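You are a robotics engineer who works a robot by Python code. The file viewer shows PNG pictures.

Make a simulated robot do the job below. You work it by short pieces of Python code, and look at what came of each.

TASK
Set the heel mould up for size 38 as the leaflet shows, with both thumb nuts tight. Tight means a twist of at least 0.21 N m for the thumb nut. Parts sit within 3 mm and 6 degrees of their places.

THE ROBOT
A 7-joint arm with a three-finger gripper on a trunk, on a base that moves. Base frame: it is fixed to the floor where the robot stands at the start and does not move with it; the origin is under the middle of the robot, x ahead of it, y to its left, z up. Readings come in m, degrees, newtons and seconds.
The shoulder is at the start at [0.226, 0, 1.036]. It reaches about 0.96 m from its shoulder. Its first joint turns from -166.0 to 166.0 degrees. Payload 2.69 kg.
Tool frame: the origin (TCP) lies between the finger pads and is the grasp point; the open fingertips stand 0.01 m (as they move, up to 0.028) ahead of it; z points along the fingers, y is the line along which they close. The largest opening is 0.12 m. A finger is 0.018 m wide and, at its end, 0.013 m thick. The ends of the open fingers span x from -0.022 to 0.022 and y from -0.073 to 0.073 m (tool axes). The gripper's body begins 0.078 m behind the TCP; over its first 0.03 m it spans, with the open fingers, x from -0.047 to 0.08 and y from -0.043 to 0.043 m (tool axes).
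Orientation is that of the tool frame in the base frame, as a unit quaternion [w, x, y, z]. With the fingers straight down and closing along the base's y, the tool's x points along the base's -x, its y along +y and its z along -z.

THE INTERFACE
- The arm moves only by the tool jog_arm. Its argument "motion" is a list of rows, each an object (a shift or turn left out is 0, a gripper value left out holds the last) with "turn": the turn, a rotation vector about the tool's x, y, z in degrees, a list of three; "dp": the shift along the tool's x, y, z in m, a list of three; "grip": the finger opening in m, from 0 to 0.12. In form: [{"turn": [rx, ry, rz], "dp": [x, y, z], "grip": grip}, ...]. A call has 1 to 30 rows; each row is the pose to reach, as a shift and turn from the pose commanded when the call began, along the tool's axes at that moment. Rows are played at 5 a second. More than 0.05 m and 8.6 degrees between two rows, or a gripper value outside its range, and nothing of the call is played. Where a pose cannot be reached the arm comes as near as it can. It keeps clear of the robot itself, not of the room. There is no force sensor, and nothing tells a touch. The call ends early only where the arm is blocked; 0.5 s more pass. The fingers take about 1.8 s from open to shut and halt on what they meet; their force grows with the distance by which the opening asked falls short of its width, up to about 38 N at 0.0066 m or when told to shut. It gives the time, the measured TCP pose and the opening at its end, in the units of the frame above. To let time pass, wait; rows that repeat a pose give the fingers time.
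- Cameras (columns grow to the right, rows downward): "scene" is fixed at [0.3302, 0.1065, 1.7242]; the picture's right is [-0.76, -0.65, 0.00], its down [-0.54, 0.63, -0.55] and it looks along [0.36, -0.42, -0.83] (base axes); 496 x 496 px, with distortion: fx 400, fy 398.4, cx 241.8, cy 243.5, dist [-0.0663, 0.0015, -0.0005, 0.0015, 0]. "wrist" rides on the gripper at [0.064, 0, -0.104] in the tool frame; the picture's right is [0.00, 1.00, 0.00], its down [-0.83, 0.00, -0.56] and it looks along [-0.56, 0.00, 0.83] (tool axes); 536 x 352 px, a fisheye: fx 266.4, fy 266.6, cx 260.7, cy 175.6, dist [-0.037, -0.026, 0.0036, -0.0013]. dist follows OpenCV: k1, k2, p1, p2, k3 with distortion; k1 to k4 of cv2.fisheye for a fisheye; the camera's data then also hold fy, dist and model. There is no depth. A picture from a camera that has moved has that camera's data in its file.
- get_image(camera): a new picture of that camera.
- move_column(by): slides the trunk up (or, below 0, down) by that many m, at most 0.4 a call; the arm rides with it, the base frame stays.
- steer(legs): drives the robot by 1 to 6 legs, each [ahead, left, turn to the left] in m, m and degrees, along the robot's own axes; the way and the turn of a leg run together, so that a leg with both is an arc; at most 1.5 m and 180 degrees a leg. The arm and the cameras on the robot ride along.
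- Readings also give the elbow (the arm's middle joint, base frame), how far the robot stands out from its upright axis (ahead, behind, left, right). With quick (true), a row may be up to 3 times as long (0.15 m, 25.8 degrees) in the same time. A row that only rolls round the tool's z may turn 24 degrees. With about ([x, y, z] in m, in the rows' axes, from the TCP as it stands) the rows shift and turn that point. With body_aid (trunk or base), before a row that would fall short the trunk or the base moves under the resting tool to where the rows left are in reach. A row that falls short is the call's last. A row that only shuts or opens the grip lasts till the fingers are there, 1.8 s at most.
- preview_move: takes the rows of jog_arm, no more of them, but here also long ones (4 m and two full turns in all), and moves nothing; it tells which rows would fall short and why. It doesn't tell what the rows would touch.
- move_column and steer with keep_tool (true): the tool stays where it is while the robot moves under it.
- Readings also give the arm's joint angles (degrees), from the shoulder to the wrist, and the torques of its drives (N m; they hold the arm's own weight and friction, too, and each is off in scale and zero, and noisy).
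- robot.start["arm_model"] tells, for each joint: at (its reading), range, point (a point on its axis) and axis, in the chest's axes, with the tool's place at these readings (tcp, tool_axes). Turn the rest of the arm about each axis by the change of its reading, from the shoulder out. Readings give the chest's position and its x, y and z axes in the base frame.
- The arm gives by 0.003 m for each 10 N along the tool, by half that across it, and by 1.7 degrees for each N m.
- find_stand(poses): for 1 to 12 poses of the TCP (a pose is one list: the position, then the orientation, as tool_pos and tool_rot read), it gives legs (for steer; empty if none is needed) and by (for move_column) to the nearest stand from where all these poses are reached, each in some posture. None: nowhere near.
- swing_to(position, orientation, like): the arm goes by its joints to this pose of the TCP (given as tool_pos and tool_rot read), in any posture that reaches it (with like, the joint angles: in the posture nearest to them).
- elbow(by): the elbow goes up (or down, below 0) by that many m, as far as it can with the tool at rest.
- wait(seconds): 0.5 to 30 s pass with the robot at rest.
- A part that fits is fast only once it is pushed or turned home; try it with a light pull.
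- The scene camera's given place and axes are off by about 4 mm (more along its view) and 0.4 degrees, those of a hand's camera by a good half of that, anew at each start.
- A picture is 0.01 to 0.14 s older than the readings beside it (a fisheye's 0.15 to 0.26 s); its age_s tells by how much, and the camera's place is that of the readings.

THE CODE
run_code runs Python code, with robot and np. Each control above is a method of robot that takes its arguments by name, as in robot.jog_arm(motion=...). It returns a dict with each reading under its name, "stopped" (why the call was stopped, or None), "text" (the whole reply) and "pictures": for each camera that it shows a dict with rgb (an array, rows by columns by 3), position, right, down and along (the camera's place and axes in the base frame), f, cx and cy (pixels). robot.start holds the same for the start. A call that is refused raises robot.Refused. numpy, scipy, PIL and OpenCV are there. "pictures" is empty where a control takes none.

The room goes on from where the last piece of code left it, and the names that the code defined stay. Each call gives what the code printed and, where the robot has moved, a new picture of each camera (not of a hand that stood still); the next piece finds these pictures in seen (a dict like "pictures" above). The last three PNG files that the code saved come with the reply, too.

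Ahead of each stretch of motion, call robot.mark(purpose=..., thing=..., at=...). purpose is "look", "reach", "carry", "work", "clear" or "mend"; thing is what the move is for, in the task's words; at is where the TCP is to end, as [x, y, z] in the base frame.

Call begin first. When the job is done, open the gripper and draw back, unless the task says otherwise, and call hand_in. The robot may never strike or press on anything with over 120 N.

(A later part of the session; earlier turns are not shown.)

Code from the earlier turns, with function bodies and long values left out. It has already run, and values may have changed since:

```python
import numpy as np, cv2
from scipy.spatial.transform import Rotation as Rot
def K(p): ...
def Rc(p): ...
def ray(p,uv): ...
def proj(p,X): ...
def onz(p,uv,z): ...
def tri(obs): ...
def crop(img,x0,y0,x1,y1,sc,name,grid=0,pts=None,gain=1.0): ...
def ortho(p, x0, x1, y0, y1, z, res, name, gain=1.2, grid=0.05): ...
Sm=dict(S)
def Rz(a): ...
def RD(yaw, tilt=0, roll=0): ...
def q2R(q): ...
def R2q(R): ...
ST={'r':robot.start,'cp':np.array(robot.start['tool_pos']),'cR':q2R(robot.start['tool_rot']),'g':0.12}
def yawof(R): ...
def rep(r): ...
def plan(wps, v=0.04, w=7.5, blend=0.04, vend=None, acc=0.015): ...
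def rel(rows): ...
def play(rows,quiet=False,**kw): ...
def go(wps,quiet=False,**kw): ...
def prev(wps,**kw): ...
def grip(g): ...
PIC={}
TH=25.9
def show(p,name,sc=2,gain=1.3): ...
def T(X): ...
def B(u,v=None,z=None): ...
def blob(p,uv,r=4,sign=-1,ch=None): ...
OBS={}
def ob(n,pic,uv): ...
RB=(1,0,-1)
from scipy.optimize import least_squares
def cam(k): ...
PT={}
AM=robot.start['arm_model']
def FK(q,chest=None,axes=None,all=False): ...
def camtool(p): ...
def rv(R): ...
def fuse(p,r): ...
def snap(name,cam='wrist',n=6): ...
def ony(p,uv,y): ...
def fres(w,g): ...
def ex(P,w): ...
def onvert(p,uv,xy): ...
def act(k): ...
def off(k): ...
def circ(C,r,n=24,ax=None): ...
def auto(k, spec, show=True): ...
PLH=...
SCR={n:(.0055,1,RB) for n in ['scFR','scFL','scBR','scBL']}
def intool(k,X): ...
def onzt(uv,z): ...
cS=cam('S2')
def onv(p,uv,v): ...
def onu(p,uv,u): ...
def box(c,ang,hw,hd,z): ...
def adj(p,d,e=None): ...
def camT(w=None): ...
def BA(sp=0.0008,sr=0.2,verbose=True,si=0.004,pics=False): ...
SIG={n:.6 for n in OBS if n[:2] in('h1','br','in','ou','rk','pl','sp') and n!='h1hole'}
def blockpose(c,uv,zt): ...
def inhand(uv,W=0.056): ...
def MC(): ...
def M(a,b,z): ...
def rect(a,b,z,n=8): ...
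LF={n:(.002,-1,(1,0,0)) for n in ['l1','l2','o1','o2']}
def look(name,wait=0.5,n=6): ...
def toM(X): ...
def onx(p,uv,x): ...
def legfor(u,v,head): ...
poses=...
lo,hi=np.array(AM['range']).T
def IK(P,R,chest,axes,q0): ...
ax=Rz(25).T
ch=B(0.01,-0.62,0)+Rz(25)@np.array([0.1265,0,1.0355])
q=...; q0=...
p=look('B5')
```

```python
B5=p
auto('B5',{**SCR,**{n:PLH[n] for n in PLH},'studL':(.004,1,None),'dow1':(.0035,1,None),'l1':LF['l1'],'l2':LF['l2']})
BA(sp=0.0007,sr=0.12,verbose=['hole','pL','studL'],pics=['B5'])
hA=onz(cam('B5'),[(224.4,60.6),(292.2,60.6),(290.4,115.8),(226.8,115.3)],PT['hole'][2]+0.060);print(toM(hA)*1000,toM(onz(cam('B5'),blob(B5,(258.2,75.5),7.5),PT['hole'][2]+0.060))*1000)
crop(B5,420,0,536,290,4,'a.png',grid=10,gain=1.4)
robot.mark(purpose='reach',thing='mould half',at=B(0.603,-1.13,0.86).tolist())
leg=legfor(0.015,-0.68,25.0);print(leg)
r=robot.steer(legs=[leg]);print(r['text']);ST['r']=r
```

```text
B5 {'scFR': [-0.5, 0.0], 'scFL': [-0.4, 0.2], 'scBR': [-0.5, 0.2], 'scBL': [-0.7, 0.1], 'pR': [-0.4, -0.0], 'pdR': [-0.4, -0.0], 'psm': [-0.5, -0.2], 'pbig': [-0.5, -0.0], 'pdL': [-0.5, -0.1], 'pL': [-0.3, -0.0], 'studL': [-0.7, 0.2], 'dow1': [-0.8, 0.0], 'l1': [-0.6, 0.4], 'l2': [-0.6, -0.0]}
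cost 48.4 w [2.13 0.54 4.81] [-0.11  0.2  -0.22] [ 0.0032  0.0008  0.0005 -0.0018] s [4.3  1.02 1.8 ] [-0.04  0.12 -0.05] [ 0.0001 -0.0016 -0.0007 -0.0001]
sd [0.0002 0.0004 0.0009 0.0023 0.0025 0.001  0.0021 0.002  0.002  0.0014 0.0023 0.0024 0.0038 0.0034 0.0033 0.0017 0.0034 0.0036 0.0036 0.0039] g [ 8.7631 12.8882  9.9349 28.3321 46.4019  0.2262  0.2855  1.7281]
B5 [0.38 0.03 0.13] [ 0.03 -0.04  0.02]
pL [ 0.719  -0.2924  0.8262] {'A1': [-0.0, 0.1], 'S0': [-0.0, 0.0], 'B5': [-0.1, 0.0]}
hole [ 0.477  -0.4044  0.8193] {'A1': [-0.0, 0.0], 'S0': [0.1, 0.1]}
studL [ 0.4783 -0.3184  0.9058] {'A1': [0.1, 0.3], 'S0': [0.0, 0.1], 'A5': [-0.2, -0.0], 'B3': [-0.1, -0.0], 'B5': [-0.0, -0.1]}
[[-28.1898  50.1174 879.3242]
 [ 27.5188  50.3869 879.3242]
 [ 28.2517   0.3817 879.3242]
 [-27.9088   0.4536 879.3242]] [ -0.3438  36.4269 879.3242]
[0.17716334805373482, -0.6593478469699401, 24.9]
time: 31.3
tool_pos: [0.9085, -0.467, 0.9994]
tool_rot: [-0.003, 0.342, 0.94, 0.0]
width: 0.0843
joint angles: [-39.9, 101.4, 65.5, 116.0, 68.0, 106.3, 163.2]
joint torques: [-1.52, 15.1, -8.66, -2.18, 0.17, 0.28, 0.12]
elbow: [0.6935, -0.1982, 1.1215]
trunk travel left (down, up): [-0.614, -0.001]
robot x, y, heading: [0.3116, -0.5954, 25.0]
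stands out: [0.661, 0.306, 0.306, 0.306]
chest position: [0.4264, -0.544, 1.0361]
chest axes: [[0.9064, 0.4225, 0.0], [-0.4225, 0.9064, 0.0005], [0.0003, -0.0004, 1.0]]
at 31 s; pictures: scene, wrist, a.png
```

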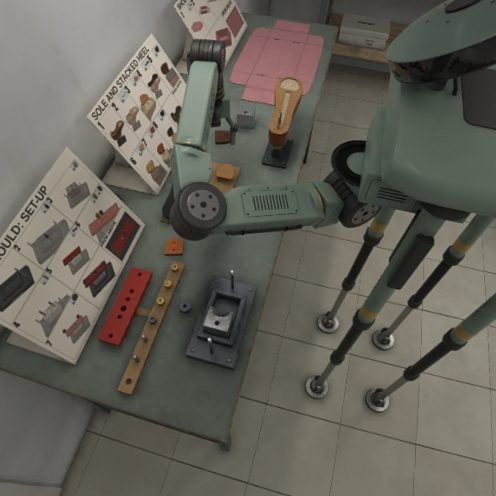

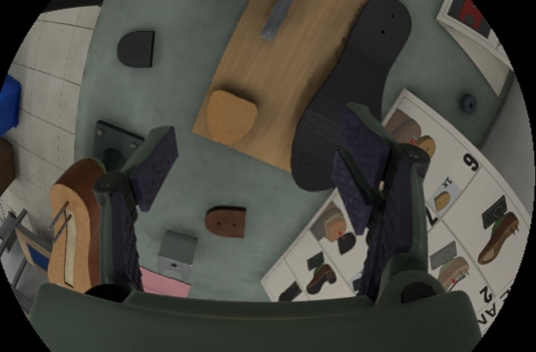

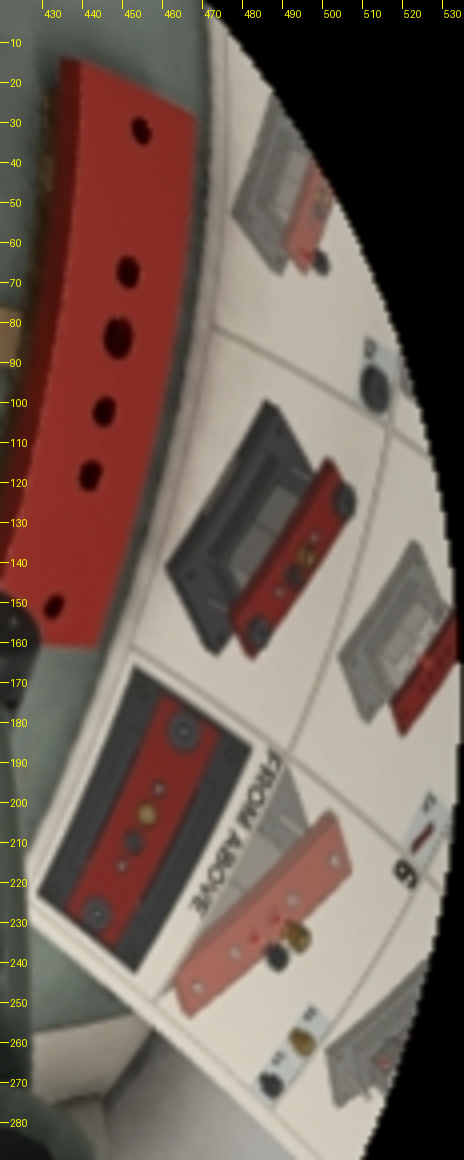

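```python
Ax=np.array(r['chest axes']).T;dyaw=np.degrees(np.arctan2(Ax[1,0],Ax[0,0]))
ST['cp']=Rz(dyaw)@(ST['cp']-[0.1259,-0.0002,1.0357])+np.array(r['chest position']);ST['cR']=Rz(dyaw)@ST['cR']
p=look('C1');C1=p;s=snap('S5','scene')
print(proj(cam('C1'),onz(cam('B1'),OBS['nut2']['B1'],0.8144)))
crop(p,40,110,260,310,5.5,'a.png',grid=10,gain=1.8)
crop(p,370,0,536,160,6,'b.png',grid=10,gain=1.6)
crop(Sm,205,70,310,200,8,'c.png',grid=10,gain=1.3)
```

```text
C1 cam [ 0.2  1.9 -0.6] [ 0.22  0.18 -0.42] fk [ 0.5  0.2 -0.6] [ 0.23  0.08 -0.2 ] read [-0.6  1.3 -0.7] [ 0.19  0.18 -0.2 ]
[469.9551 103.752 ]
at 32 s; pictures: scene, wrist, a.png, b.png, c.png
```

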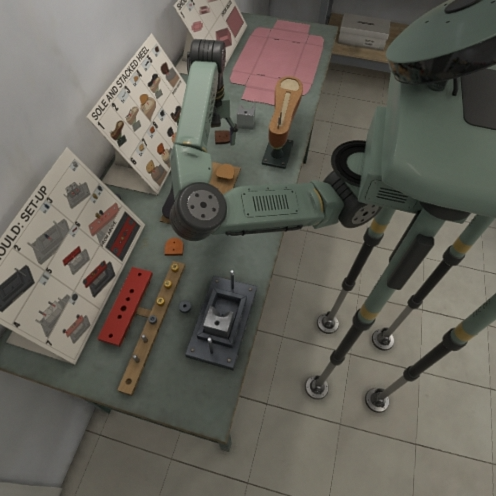

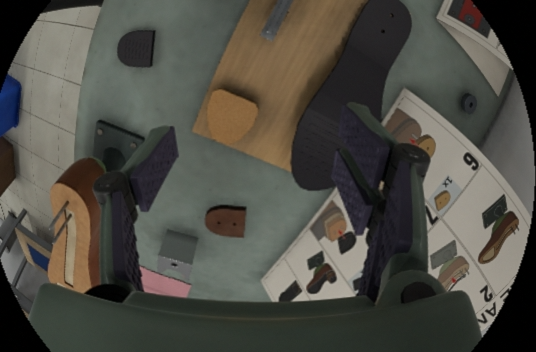

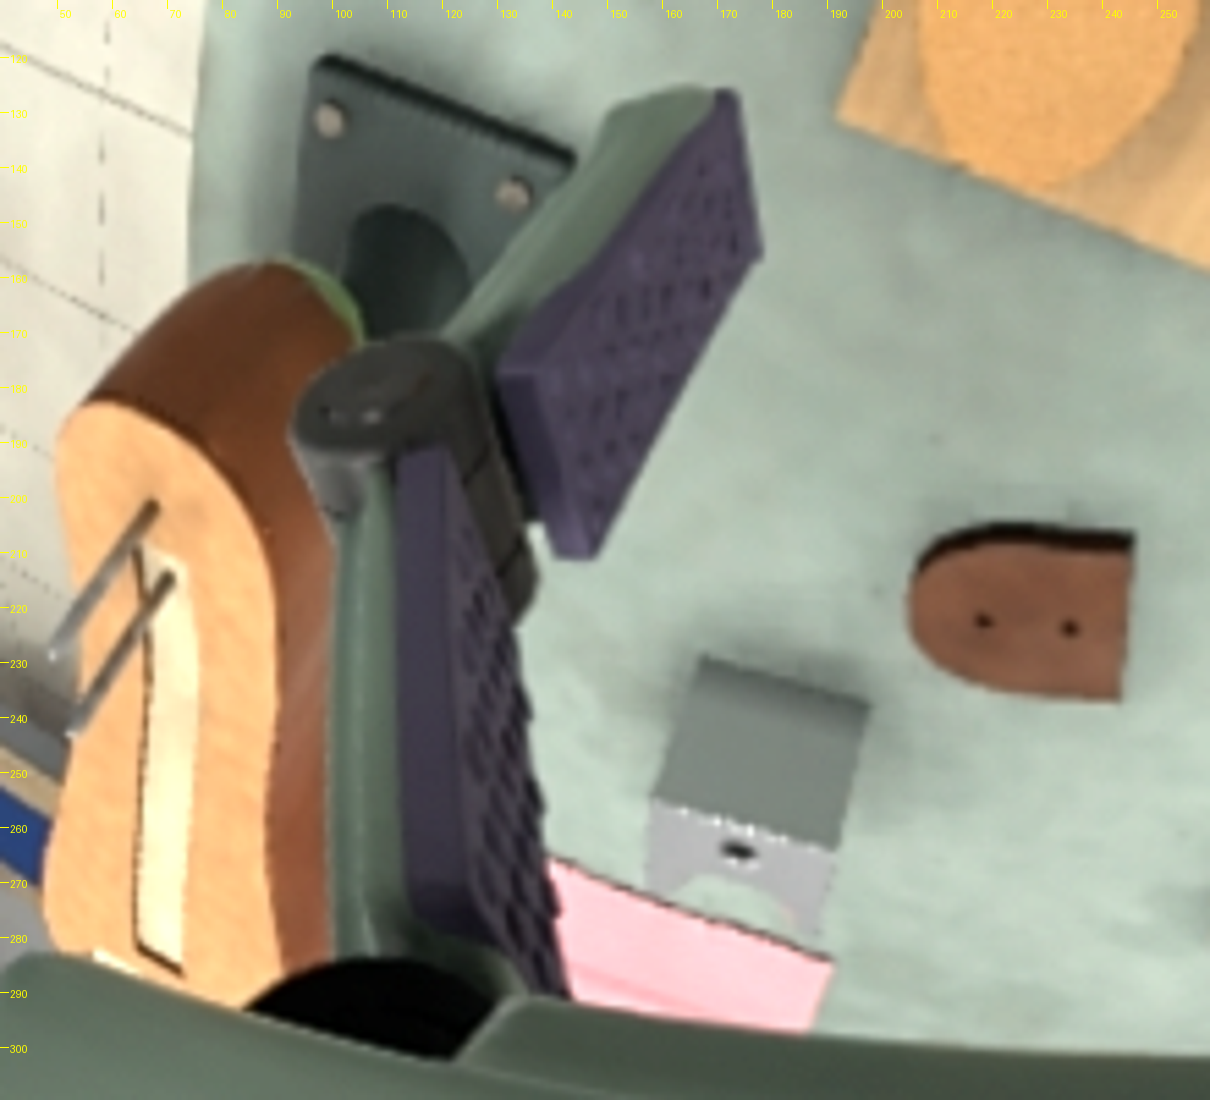

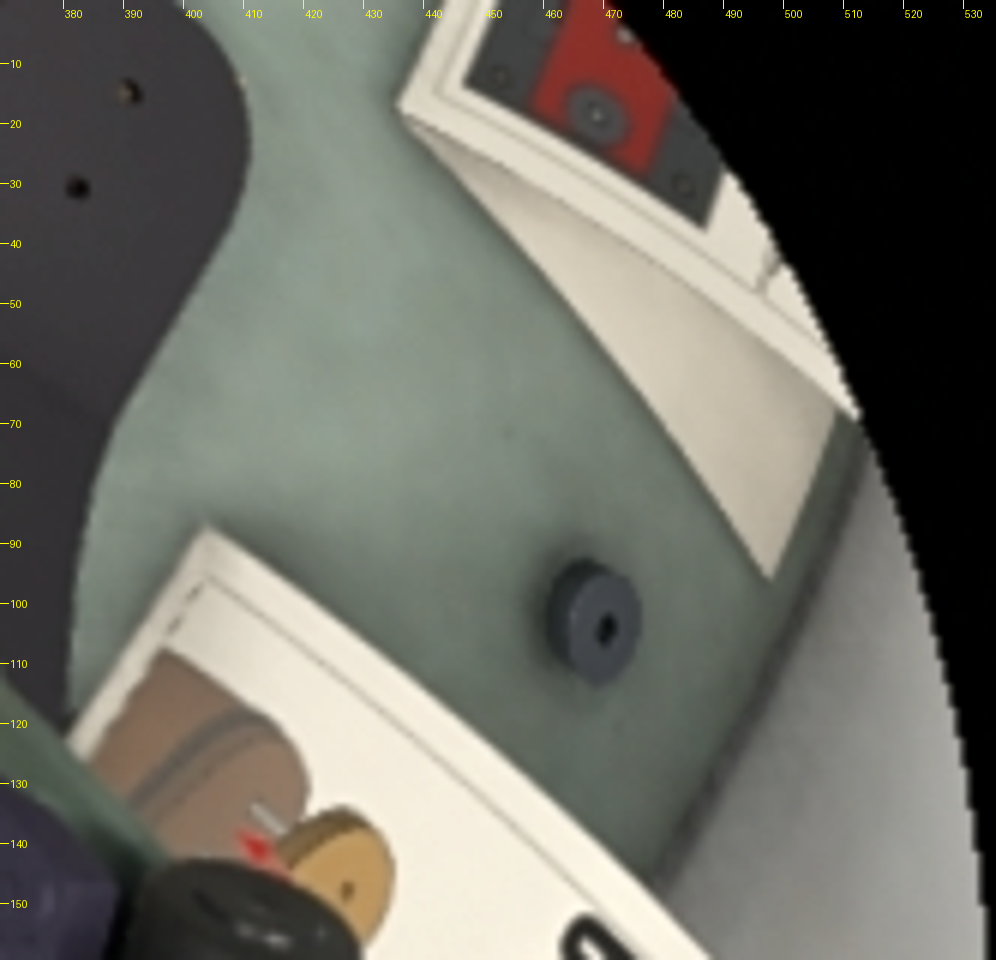

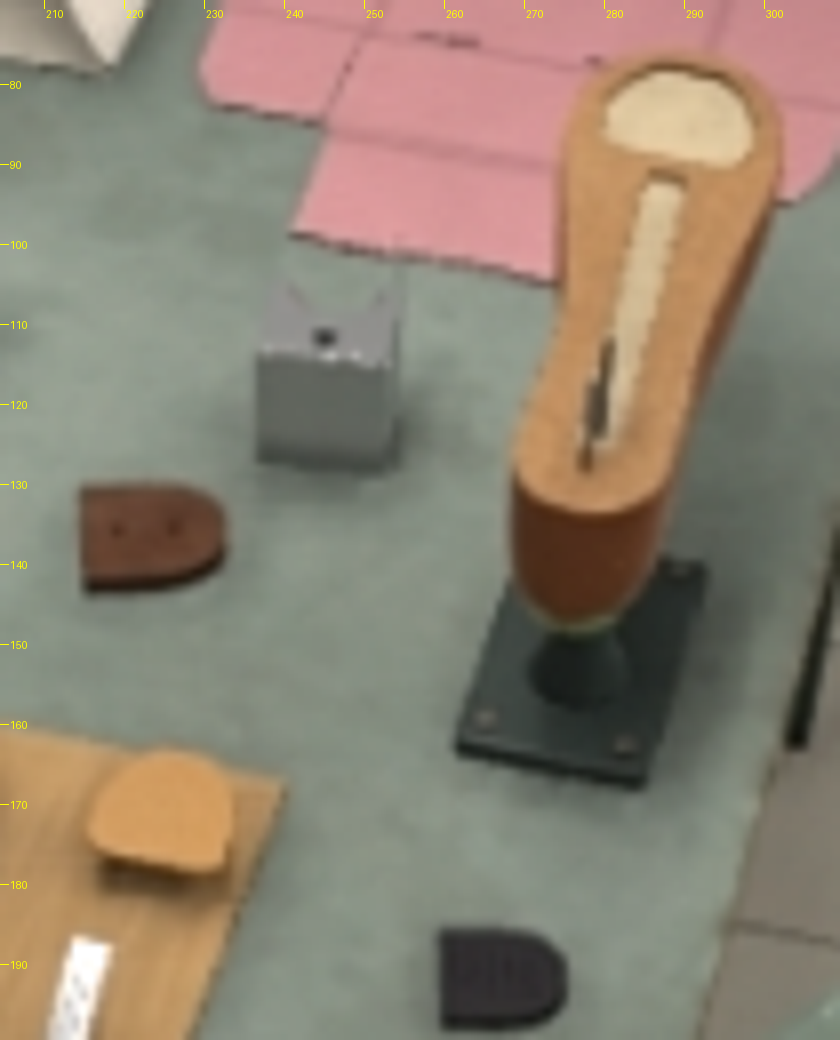

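```python
ob('nut2','C1',blob(C1,(470.6,104.2),3))
ob('h2hole','C1',blob(C1,(173.8,264.2),3.5));ob('h2hole','S0',blob(Sm,(245,111.8),2))
ob('b1','C1',blob(C1,(218.4,222.4),2,-1,(1,0,0)));ob('b1','S0',blob(Sm,(226.2,135.3),1.5,-1,(1,0,0)))
ob('b2','C1',blob(C1,(234,223.8),2,-1,(1,0,0)));ob('b2','S0',blob(Sm,(219.2,135.6),1.5,-1,(1,0,0)))
ob('ls1','C1',blob(C1,(99.4,131.3),3.5,1,RB));ob('ls1','S0',blob(Sm,(282.7,162.4),2,1,RB))
ob('ls2','C1',blob(C1,(132.6,144.5),3.5,1,RB));ob('ls2','S0',blob(Sm,(265.3,159),2,1,RB))
ob('so1','C1',blob(C1,(382.3,30.8),2.5));ob('so1','S0',blob(Sm,(174.2,204.3),1.5))
ob('lf1','C1',(435.6,17));ob('lf1','S0',(144.6,224));ob('lf1','B1',(442.6,198.5));ob('lf1','A1',(138.6,260));SIG['lf1']=.8
ob('lf2','C1',(404,87));ob('lf2','S0',(157.5,194));SIG['lf2']=.8
BA(sp=0.0007,sr=0.12,verbose=['nut2','h2hole','b1','ls1','ls2','so1','lf1','lf2'],pics=['C1'])
cS=cam('S0');c=cam('C1')
for n,a,b in [('pin1 base',(67,201),(277.5,128)),('pin1 top',(49,229),(278.5,117)),('pin2 top',(52,243),(280.5,111.5)),('slot end',(68.5,283.5),(287.5,91))]:
    X,e=tri([(c,a),(cS,b)]);print(n,T(X),e)
h=T(onz(c,[(157.8,254.6),(192,264),(188,280.5),(156.8,273)],0.8575));print(h)
print(T(onz(c,[(166.5,228.7),(198,237.8),(497.5,96.3)],0.7975)))
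for yw in (TH-84,TH+96):
    prev([(B(0.62,-1.05,1.0),RD(yw),0.085),(B(0.606,-1.13,0.92),RD(yw),0.085),(B(0.606,-1.13,0.86),RD(yw),0.085)])
```

```text
cost 50.1 w [2.14 0.46 4.83] [-0.13  0.2  -0.22] [ 0.0029  0.0008  0.0003 -0.0019] s [3.75 1.16 1.2 ] [-0.02  0.16 -0.06] [-0.0002 -0.0015 -0.0007  0.0003]
sd [0.0002 0.0004 0.0009 0.0022 0.0025 0.0009 0.0021 0.002  0.002  0.0014 0.0022 0.0022 0.0038 0.0031 0.0032 0.0016 0.0033 0.0036 0.0036 0.0039] g [ 8.768  12.8967  9.9343 28.3309 46.3798  0.2429  0.2829  1.7417]
C1 [-0.    0.06 -0.35] [-0.02  0.    0.01]
nut2 [ 0.8924 -0.6951  0.8155] {'B1': [0.1, 0.0], 'C1': [-0.0, 0.0]}
h2hole [ 0.6014 -1.1165  0.8586] {'C1': [0.0, 0.1], 'S0': [0.0, 0.1]}
b1 [ 0.6463 -1.0405  0.8114] {'C1': [-0.0, 0.0], 'S0': [-0.0, 0.0]}
ls1 [ 0.4386 -0.9624  0.8107] {'C1': [0.0, -0.0], 'S0': [0.1, -0.1]}
ls2 [ 0.4955 -0.9613  0.8132] {'C1': [0.0, -0.0], 'S0': [0.0, -0.1]}
so1 [ 0.7068 -0.7047  0.8252] {'C1': [-0.0, -0.0], 'S0': [-0.1, -0.0]}
lf1 [ 0.772  -0.6303  0.8038] {'C1': [-0.1, 0.1], 'S0': [0.4, 0.4], 'B1': [-0.0, 0.3], 'A1': [0.4, 0.2]}
lf2 [ 0.7782 -0.7449  0.8051] {'C1': [-0.0, -0.0], 'S0': [-0.0, -0.0]}
pin1 base [ 0.4674 -0.9696  0.9387] [array([-0.1,  0.3]), array([-0. ,  0.1])]
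pin1 top [ 0.4677 -0.9698  0.9796] [array([ 0. , -0.6]), array([-0. , -0.2])]
pin2 top [ 0.4667 -0.9937  0.9801] [array([0., 0.]), array([0., 0.])]
slot end [ 0.4654 -1.1018  0.9731] [array([0.3, 1.2]), array([0.2, 0.6])]
[[ 0.5729 -1.1074  0.8575]
 [ 0.6281 -1.101   0.8575]
 [ 0.6331 -1.1529  0.8575]
 [ 0.5784 -1.1628  0.8575]]
[[ 0.5724 -1.1101  0.7975]
 [ 0.6287 -1.1049  0.7975]
 [ 0.9691 -0.6323  0.7975]]
12 rows
every row is in reach
28 rows
every row is in reach
at 32 s; pictures: scene, wrist
```

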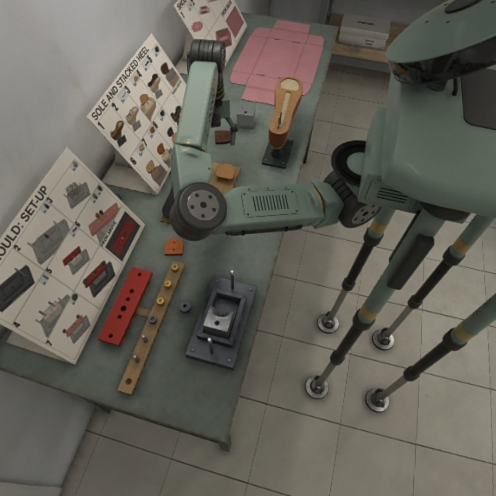

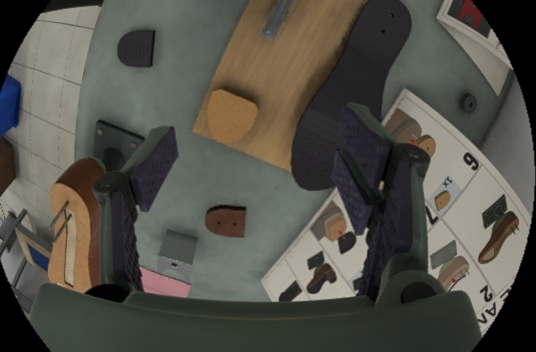

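```python
for yw in (TH-86,TH-90):
    prev([(B(0.62,-1.05,1.0),RD(yw),0.085),(B(0.606,-1.13,0.92),RD(yw),0.085),(B(0.606,-1.13,0.86),RD(yw),0.085)])
r=go([(B(0.615,-1.09,0.995),RD(TH-82),0.082),(B(0.603,-1.128,0.915),RD(TH-84),0.08)])
p=look('C2');C2=p
crop(p,180,40,340,200,7,'b.png',grid=10,gain=1.3)
```

```text
12 rows
every row is in reach
12 rows
would fall short: row 6, 7, 8, 9, 10, 11, 12 (row 6: joint 6, 7 at its end (1 is at the shoulder); short by 0.004 m and 1.0 degrees; another posture of the arm reaches the last pose; with body_aid the robot looks for a place from which the rows are in reach)
t 34.5 pos [1.0358, -0.75, 0.9135] yaw -57.74 z [-0.0072 -0.0006 -1.    ] w 0.08 stopped None
  meas-cmd mm [ 0.7  1.3 -1.5] rot [ 0.37  0.19 -0.36] q [8.4, 101.8, 86.7, 82.5, 78.3, 94.8, 171.0] tq [-1.91, 20.66, -9.46, -0.68, 0.08, 0.17, 0.16] elbow [0.8625, -0.4323, 1.1129]
C2 cam [ 1.2  1.1 -1.2] [ 0.43  0.11 -0.63] fk [ 0.9 -0.4 -0.9] [ 0.38  0.13 -0.35] read [ 1.2  1.  -1.3] [ 0.37  0.19 -0.36]
at 35 s; pictures: scene, wrist, b.png
```

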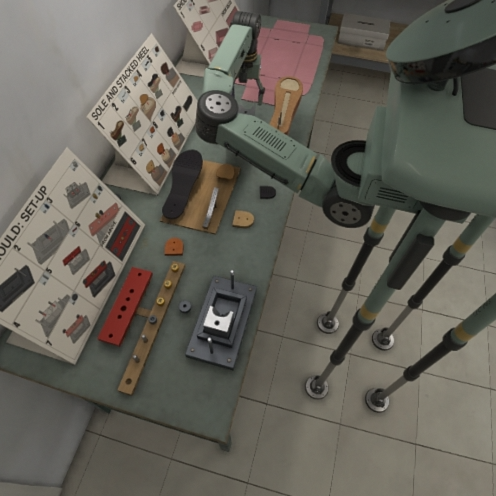

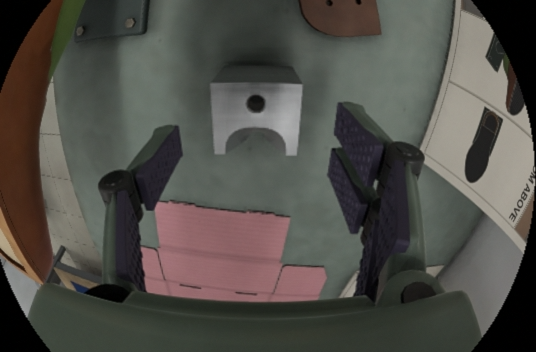

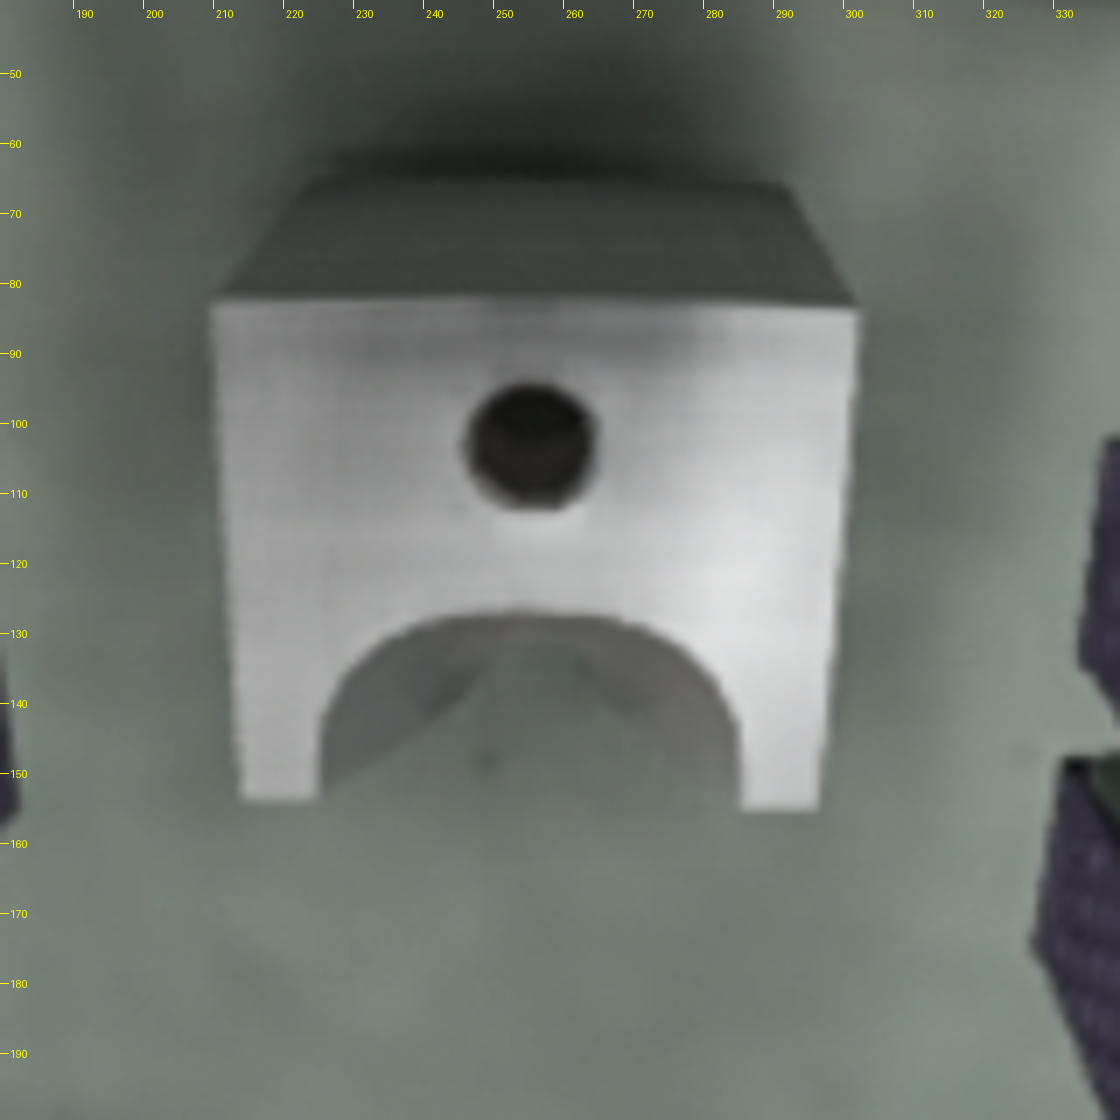

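```python
ob('h2hole','C2',blob(C2,(255.4,103.4),10.5))
BA(sp=0.0007,sr=0.12,verbose=['h2hole'],pics=['C2'])
C,ang=blockpose(cam('C2'),[(209.6,82.8),(302.2,84),(296.3,155.2),(213.9,153.7)],0.858)
Pa,Ra=act('C2');dy=ang-yawof(Ra);print(dy,T(off('C2')))
tgt=np.array([C[0],C[1],0.860])-0.001*np.array([np.cos(np.radians(ang)),np.sin(np.radians(ang)),0])
yw=yawof(ST['cR'])+dy
prev([(tgt-off('C2'),RD(yw),0.072)],v=0.025)
r=go([(tgt-off('C2'),RD(yw),0.072)],v=0.025)
r=grip(0.045)
p=snap('C3')
crop(p,150,50,370,250,5,'a.png',grid=10,gain=1.2)
```

```text
cost 50.2 w [2.12 0.45 4.83] [-0.13  0.2  -0.22] [ 0.003   0.0008  0.0003 -0.0019] s [3.84 1.22 1.26] [-0.01  0.16 -0.06] [-0.0003 -0.0014 -0.0008  0.0003]
sd [0.0002 0.0004 0.0009 0.0022 0.0024 0.0009 0.0021 0.002  0.002  0.0014 0.0021 0.0022 0.0038 0.003  0.0032 0.0015 0.0033 0.0036 0.0036 0.0039] g [ 8.7677 12.8966  9.9335 28.3276 46.3727  0.2387  0.28    1.743 ]
C2 [-0.12  0.03 -0.01] [0. 0. 0.]
h2hole [ 0.6018 -1.1184  0.8574] {'C1': [0.1, 0.1], 'S0': [0.1, 0.1], 'C2': [-0.0, -0.0]}
sides [0.0555 0.0493 0.0557 0.0493] ang -84.3246564915589 -84.31550510363579 centre [ 0.6029 -1.1297  0.858 ]
-0.7534962892716308 [ 0.001   0.0006 -0.0012]
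3 rows
every row is in reach
t 36.0 pos [1.0362, -0.751, 0.8608] yaw -58.82 z [-0.0107  0.0014 -0.9999] w 0.072 stopped None
  meas-cmd mm [ 1.6  2.  -0.4] rot [ 0.48  0.39 -0.03] q [8.2, 97.9, 90.0, 84.6, 81.7, 91.0, 171.0] tq [-0.74, 20.39, -9.62, -0.49, 0.16, 0.12, 0.12] elbow [0.8685, -0.4299, 1.088]
t 37.0 pos [1.0362, -0.751, 0.861] yaw -58.82 z [-0.0107  0.0014 -0.9999] w 0.0559 stopped None
  meas-cmd mm [ 1.6  2.  -0.2] rot [ 0.48  0.39 -0.03] q [8.2, 97.9, 90.0, 84.6, 81.7, 90.9, 171.0] tq [-0.76, 19.97, -9.35, -0.21, -0.18, 0.34, 0.2] elbow [0.8685, -0.4299, 1.088]
C3 cam [ 1.  -0.6 -0.3] [ 0.31  0.36 -0.41] fk [-0.1 -0.3 -0.3] [0.4  0.23 0.01] read [ 2.3  1.1 -0.2] [ 0.48  0.39 -0.03]
at 37 s; pictures: scene, wrist, a.png
```

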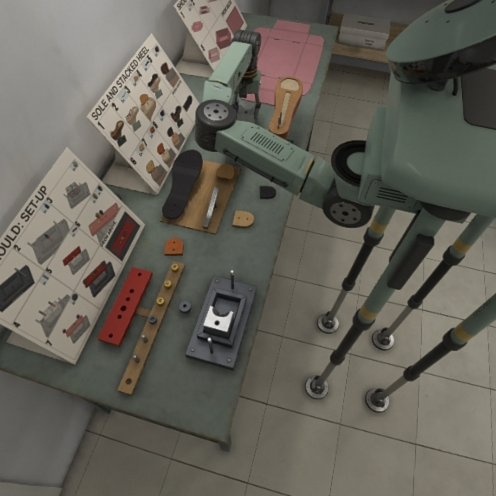

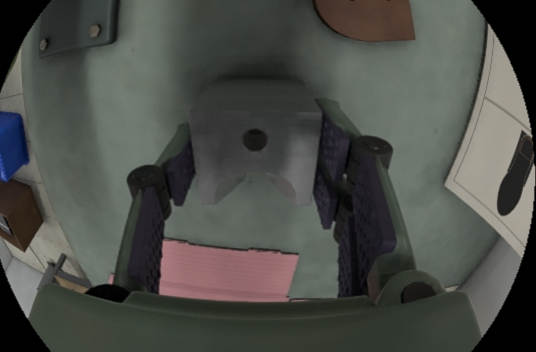

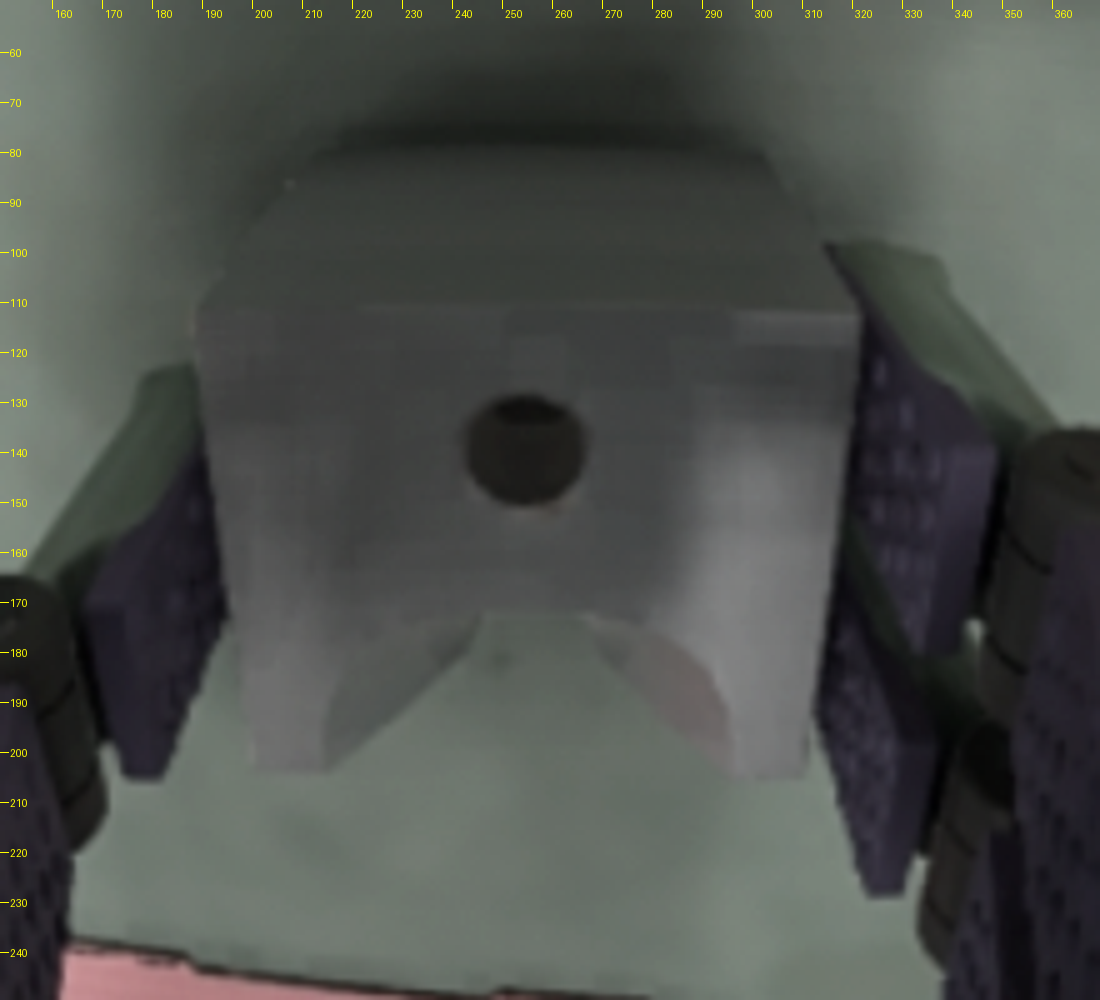

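```python
hh2=inhand([(188.6,112),(321.8,112.5),(310.4,205.2),(200.3,203.6)]);hc2=hh2.mean(0)
mc,my=MC()
Rp=RD(my+90)
tgt=M(0,-0.0255-0.006,0.857+0.060)-Rp@hc2;print(T(tgt))
wp=[(np.r_[ST['cp'][:2],0.99],RD(TH-80),None,0.035),(B(0.595,-0.90,0.995),RD(TH-25),None,0.045),(B(0.52,-0.60,0.995),RD(TH+50),None,0.045),(np.r_[tgt[:2],0.995],Rp,None),(tgt-B(0.001,0.0003,-0.0005),Rp,None,0.025)]
prev(wp,blend=0.05,w=8.2)
```

```text
[[ 23.4745 -27.8689   2.76  ]
 [ 23.2838  27.6972   2.76  ]
 [-26.5795  27.976    2.76  ]
 [-25.8869 -28.4534   2.76  ]] [55.5664 49.8641 56.4336 49.3648] centre [-1.427  -0.1623  2.76  ] ang -0.17653980446593087 -0.4518728216831378
[ 0.4762 -0.4372  0.9198]
29 rows
every row is in reach
at 37 s; pictures: scene, wrist
```

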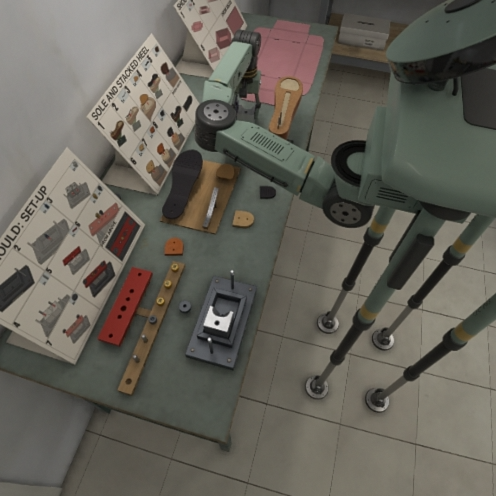

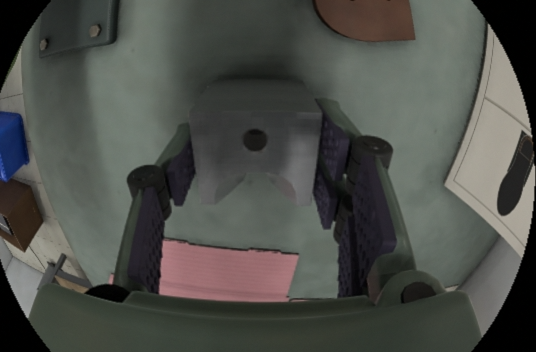

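```python
robot.mark(purpose='carry',thing='mould half',at=(M(0,-0.0255,0.882)).tolist())
r=go(wp,blend=0.05,w=8.2)
p=look('C4');C4=p
pts=proj(cam('C4'),np.r_[rect(.0315,.0535,.8425),hA,[PT[n] for n in ['scFR','scFL','scBR','scBL','studL','studR','nut1']]])
crop(p,0,0,536,352,2.4,'a.png',grid=20,gain=1.5,pts=pts)
crop(p,150,20,370,250,5,'b.png',grid=10,gain=1.6,pts=pts)
```

```text
t 43.2 pos [0.6167, -0.1858, 0.9215] yaw 115.16 z [-0.0072 -0.0002 -1.    ] w 0.0559 stopped None
  meas-cmd mm [-1.9  0.2  1.2] rot [-0.38 -0.17 -0.24] q [-115.3, 98.9, 72.2, 133.0, 71.3, 97.0, 69.6] tq [-1.85, 13.87, -9.34, -2.65, -0.06, 0.27, 0.25] elbow [0.2647, -0.2498, 1.1037]
C4 cam [-1.9  1.7  0.7] [-0.42 -0.13 -0.6 ] fk [-2.4  0.2  0.9] [-0.49 -0.18 -0.37] read [-1.7  0.8  1.7] [-0.38 -0.17 -0.24]
at 44 s; pictures: scene, wrist, a.png, b.png
```

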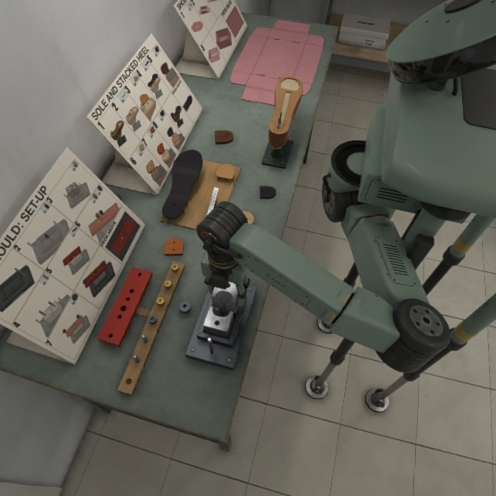

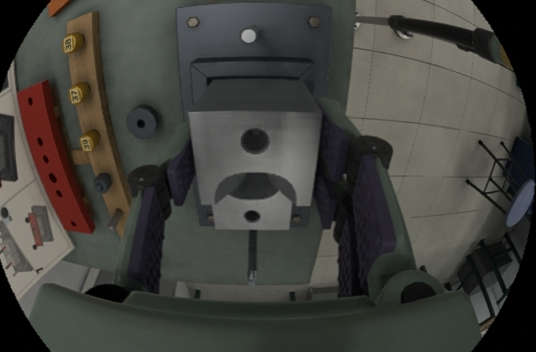

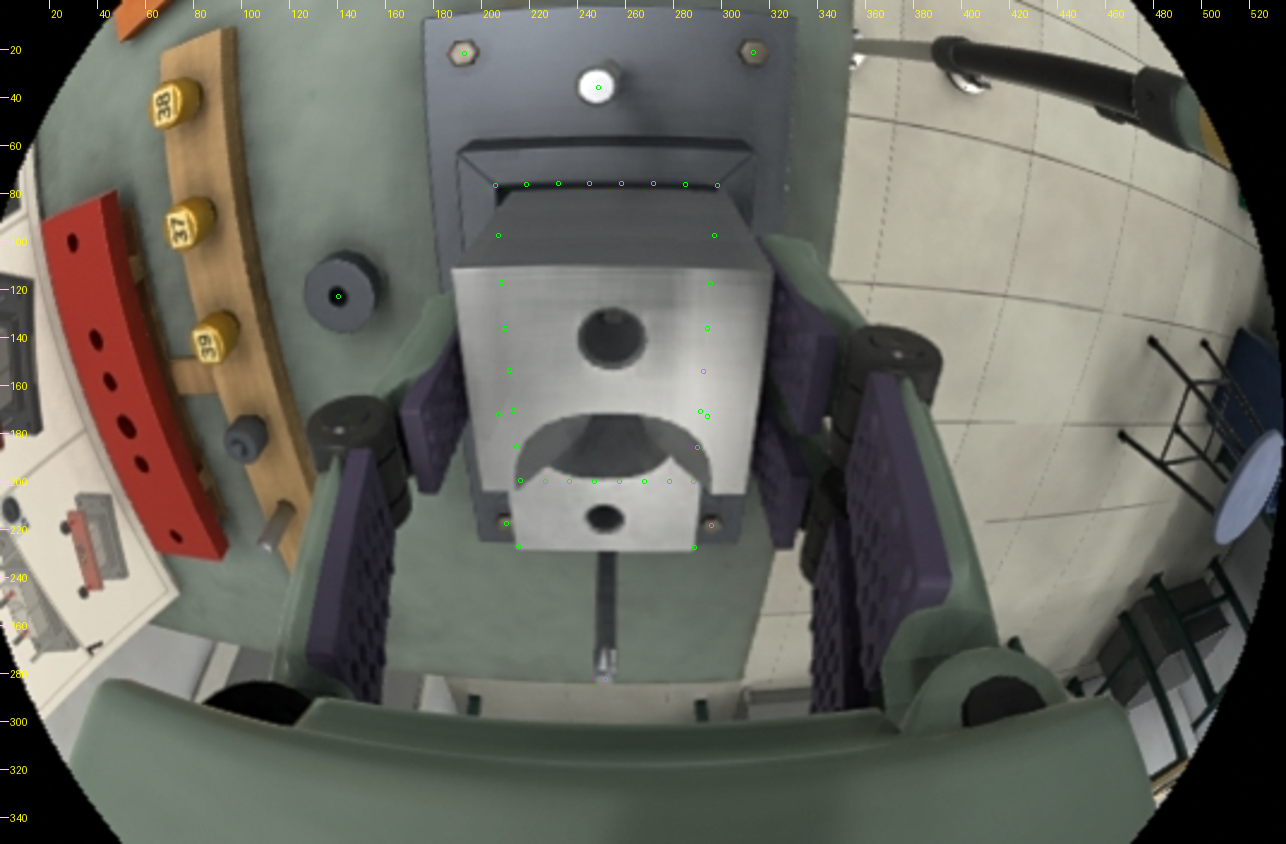

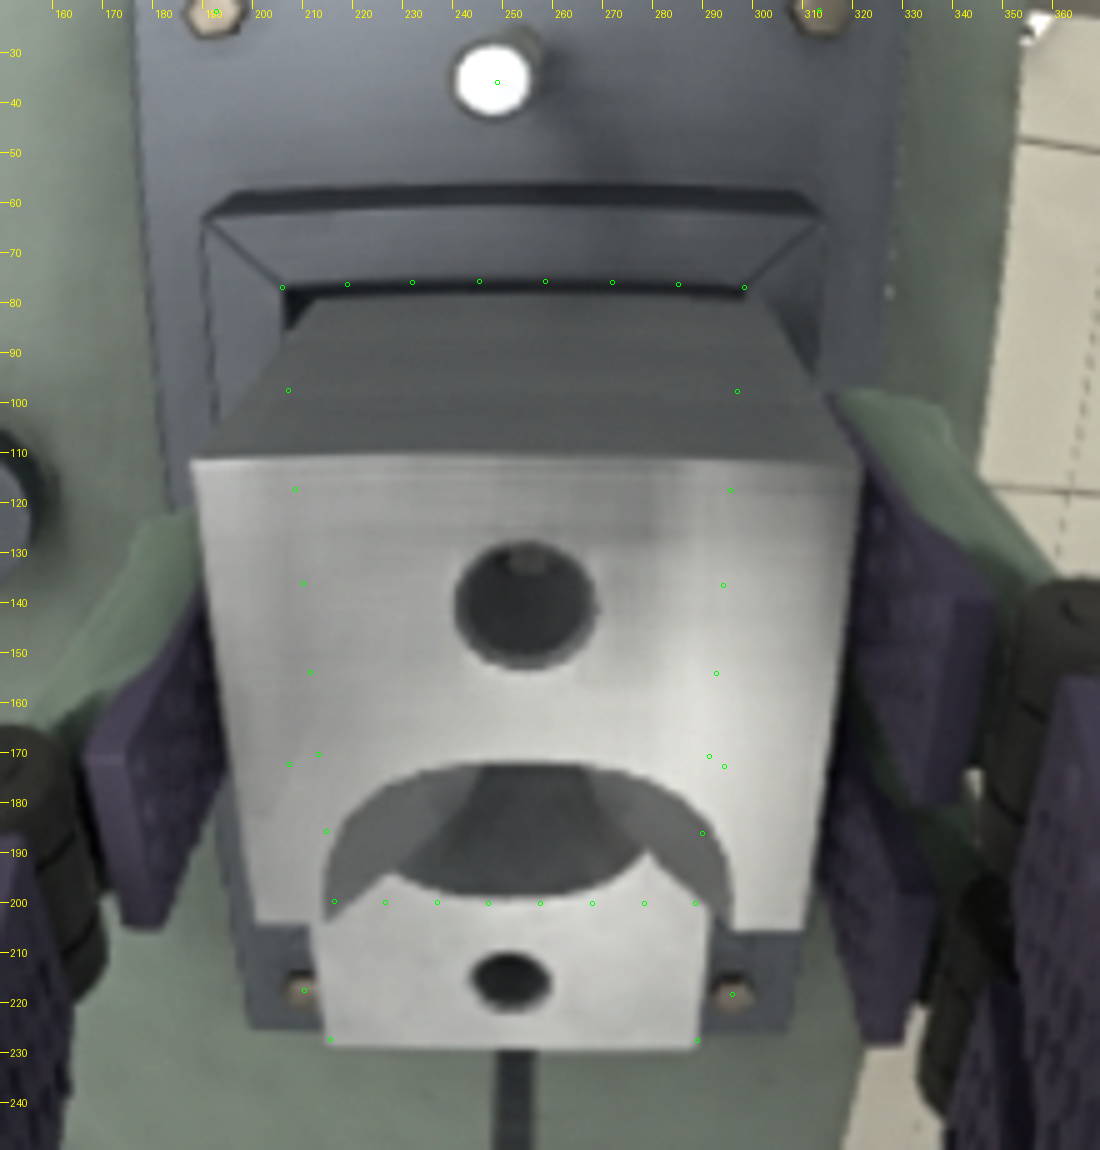

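```python
auto('C4',{**{n:SCR[n] for n in ['scFR','scBR','scFL']},**PLH,'studR':(.004,1,None),'nut1':(.004,-1,None)})
ob('hLhole','C4',blob(C4,(251.8,216),9));ob('hLhole','B5',blob(B5,(258.2,75.5),8))
ob('hLc1','C4',(214.7,229));ob('hLc1','B5',(292.2,60.6));ob('hLc2','C4',(288.8,229.4));ob('hLc2','B5',(224.4,60.6))
BA(sp=0.0007,sr=0.12,verbose=['hLhole','hLc1','hLc2','studR','scFL','scFR','pL'],pics=['C4'])
print([toM(PT[n])*1000 for n in ['hLhole','hLc1','hLc2','studL','studR','hole']])
hh2=inhand([(187.8,112),(321.8,113),(310.4,205.6),(200.5,204)]);hc2=hh2.mean(0)
print(onx(camT(),(256,78),hh2[:2,0].mean()), onz(camT(),(256,78),hh2[0,2]+0.0605))
P,R=act('C4');mc,my=MC()
top=P+hh2@R.T;bot=P+(hh2+[0,0,.0605])@R.T
print(toM(top)*1000,'\n',toM(bot)*1000,'\n',toM(bot.mean(0))*1000,yawof(R)-my, R[:,2]@Rz(my))
```

```text
C4 {'scFR': [0.1, -0.1], 'scBR': [-0.4, 0.0], 'scFL': [-0.3, 0.3], 'pR': [0.3, 0.1], 'pdR': [0.4, 0.1], 'psm': [0.4, 0.2], 'pbig': [0.5, 0.3], 'pdL': [0.3, 0.3], 'pL': [0.3, 0.1], 'studR': [-0.9, -0.6], 'nut1': [-0.0, 0.2]}
cost 54.3 w [2.21 0.48 5.02] [-0.16  0.24 -0.23] [ 0.002   0.0019  0.0009 -0.002 ] s [2.86 1.16 1.03] [-0.02  0.21 -0.1 ] [-0.0003 -0.0016 -0.0007  0.0002]
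sd [0.0002 0.0003 0.0008 0.002  0.0023 0.0008 0.0019 0.0017 0.0018 0.0012 0.002  0.0021 0.0037 0.003  0.0031 0.0014 0.0033 0.0036 0.0036 0.0039] g [ 8.7613 12.8878  9.9338 28.303  46.3525  0.2154  0.2705  1.7351]
C4 [-0.3   0.04 -0.23] [-0.02 -0.07 -0.01]
scFR [ 0.4315 -0.4975  0.8227] {'A1': [0.1, -0.1], 'S1': [-0.1, 0.0], 'W0': [0.1, 0.0], 'S2': [-0.1, 0.0], 'A5': [-0.0, -0.3], 'A6': [-0.1, -0.1], 'B3': [0.2, 0.1], 'B4': [0.1, -0.0], 'B5': [0.0, 0.0], 'C4': [-0.1, 0.0]}
scFL [ 0.4345 -0.3097  0.8229] {'A1': [-0.2, 0.1], 'S0': [0.0, -0.2], 'A5': [0.1, -0.0], 'A6': [-0.1, 0.1], 'B3': [0.0, -0.1], 'B4': [-0.0, -0.1], 'B5': [-0.1, -0.0], 'C4': [0.3, -0.0]}
pL [ 0.719  -0.2922  0.8264] {'A1': [-0.0, 0.1], 'S0': [-0.0, 0.0], 'B5': [-0.1, 0.0], 'C4': [-0.0, 0.0]}
studR [ 0.4755 -0.4903  0.906 ] {'A1': [-0.1, -0.1], 'S2': [0.0, -0.1], 'A5': [0.0, 0.0], 'C4': [-0.0, 0.0]}
hLhole [ 0.4773 -0.3676  0.8803] {'C4': [-0.0, -0.0], 'B5': [-0.0, -0.0]}
hLc1 [ 0.5054 -0.3541  0.8808] {'C4': [0.2, -0.0], 'B5': [0.2, 0.0]}
hLc2 [ 0.4497 -0.3534  0.8808] {'C4': [-0.1, -0.0], 'B5': [-0.1, 0.0]}
[array([ -0.3003,  36.682 , 880.343 ]), array([ 27.6367,  50.6421, 880.7677]), array([-28.0705,  50.3923, 880.7602]), array([ -0.0147,  85.9333, 905.8347]), array([ -0.0018, -86.0323, 905.9719]), array([ -0.0036,  -0.1681, 819.3639])]
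[[ 23.5588 -28.1211   2.4942]
 [ 23.1351  27.6463   2.4942]
 [-26.6113  27.9345   2.4942]
 [-25.9353 -28.2925   2.4942]] [55.769  49.7473 56.231  49.4944] centre [-1.4632 -0.2082  2.4942] ang 0.06743053162115947 -0.5625847357390764
[ 0.0233 -0.0006  0.0635] [ 0.0235 -0.0006  0.063 ]
[[ 24.8461 -55.6864 918.4974]
 [-30.9217 -55.6372 918.8617]
 [-31.5432  -5.894  918.9848]
 [ 24.6858  -6.1924 918.6169]] 
 [[ 24.451  -55.5416 857.9989]
 [-31.3168 -55.4924 858.3631]
 [-31.9382  -5.7491 858.4862]
 [ 24.2908  -6.0475 858.1184]] 
 [ -3.6283 -30.7077 858.2417] 90.38475953442925 [-0.0065  0.0024 -1.    ]
at 44 s; pictures: none, as the robot has not moved
```

```python
def cmdfor(k,Ptool,Xw,Rw):
    # commanded pose that brings tool-frame point Ptool to world Xw with the real tool at Rw, given the errors seen in picture k
    P,R=act(k);cp,cR=PIC[k]['src']['cmd'];return np.array(Xw)-Rw@np.array(Ptool)-(P-cp),Rw@R.T@cR
Rw=RD(my+90.3);pb=hc2+[0,0,.061]
w1=cmdfor('C4',pb,M(0,-0.0265,0.847),Rw);w2=cmdfor('C4',pb,M(0,-0.0253,0.836),Rw);w3=cmdfor('C4',pb,M(0,-0.0252,mc[2]-0.0012),Rw)
r=go([(*w1,None,0.01),(*w2,None,0.007),(*w3,None,0.008)],blend=0.003)
p=look('C5')
auto('C5',{n:SCR[n] for n in ['scFR','scBR']}|{'studR':(.004,1,None),'nut1':(.004,-1,None)}|{n:PLH[n] for n in ['pR','pdR','psm','pbig','pdL']});BA(sp=0.0007,sr=0.12,verbose=False,pics=['C5']);print(toM(act('C5')[0]+act('C5')[1]@hc2)*1000)
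crop(p,150,20,370,270,4.5,'b.png',grid=10,gain=1.5)
```

```text
t 45.2 pos [0.6166, -0.1788, 0.8832] yaw 115.16 z [ 0.0061 -0.0015 -1.    ] w 0.0559 stopped None
  meas-cmd mm [-2.5  0.7  2.5] rot [-0.09  0.09 -0.32] q [-115.6, 95.9, 77.8, 133.9, 77.1, 94.3, 70.3] tq [-1.32, 13.76, -8.92, -0.86, 0.12, 0.1, 0.13] elbow [0.2639, -0.2491, 1.082]
C5 cam [-2.4  0.9  1.6] [-0.12  0.13 -0.65] fk [-2.1 -0.1  2.1] [-0.15  0.11 -0.4 ] read [-2.   1.7  2.5] [-0.09  0.09 -0.32]
C5 {'scFR': [0.7, -0.1], 'scBR': [0.1, 0.1], 'studR': [0.5, 0.1], 'nut1': [0.3, 0.1], 'pR': [0.2, -0.1], 'pdR': [0.2, 0.0], 'psm': [0.2, 0.2], 'pbig': [0.2, 0.1], 'pdL': [0.3, 0.1]}
cost 55.2 w [2.24 0.46 5.02] [-0.16  0.23 -0.24] [ 0.0019  0.0021  0.0008 -0.002 ] s [2.78 1.22 0.96] [-0.01  0.21 -0.1 ] [-0.0003 -0.0016 -0.0006  0.0002]
sd [0.0001 0.0003 0.0008 0.0019 0.0022 0.0008 0.0018 0.0017 0.0018 0.0012 0.002  0.0021 0.0037 0.003  0.0031 0.0014 0.0033 0.0036 0.0036 0.0039] g [ 8.7622 12.8892  9.934  28.3022 46.3471  0.2163  0.2685  1.7403]
C5 [ 0.16 -0.01 -0.24] [ 0.01 -0.05 -0.03]
[  0.3647 -25.193  880.0976]
at 46 s; pictures: scene, wrist, b.png
```

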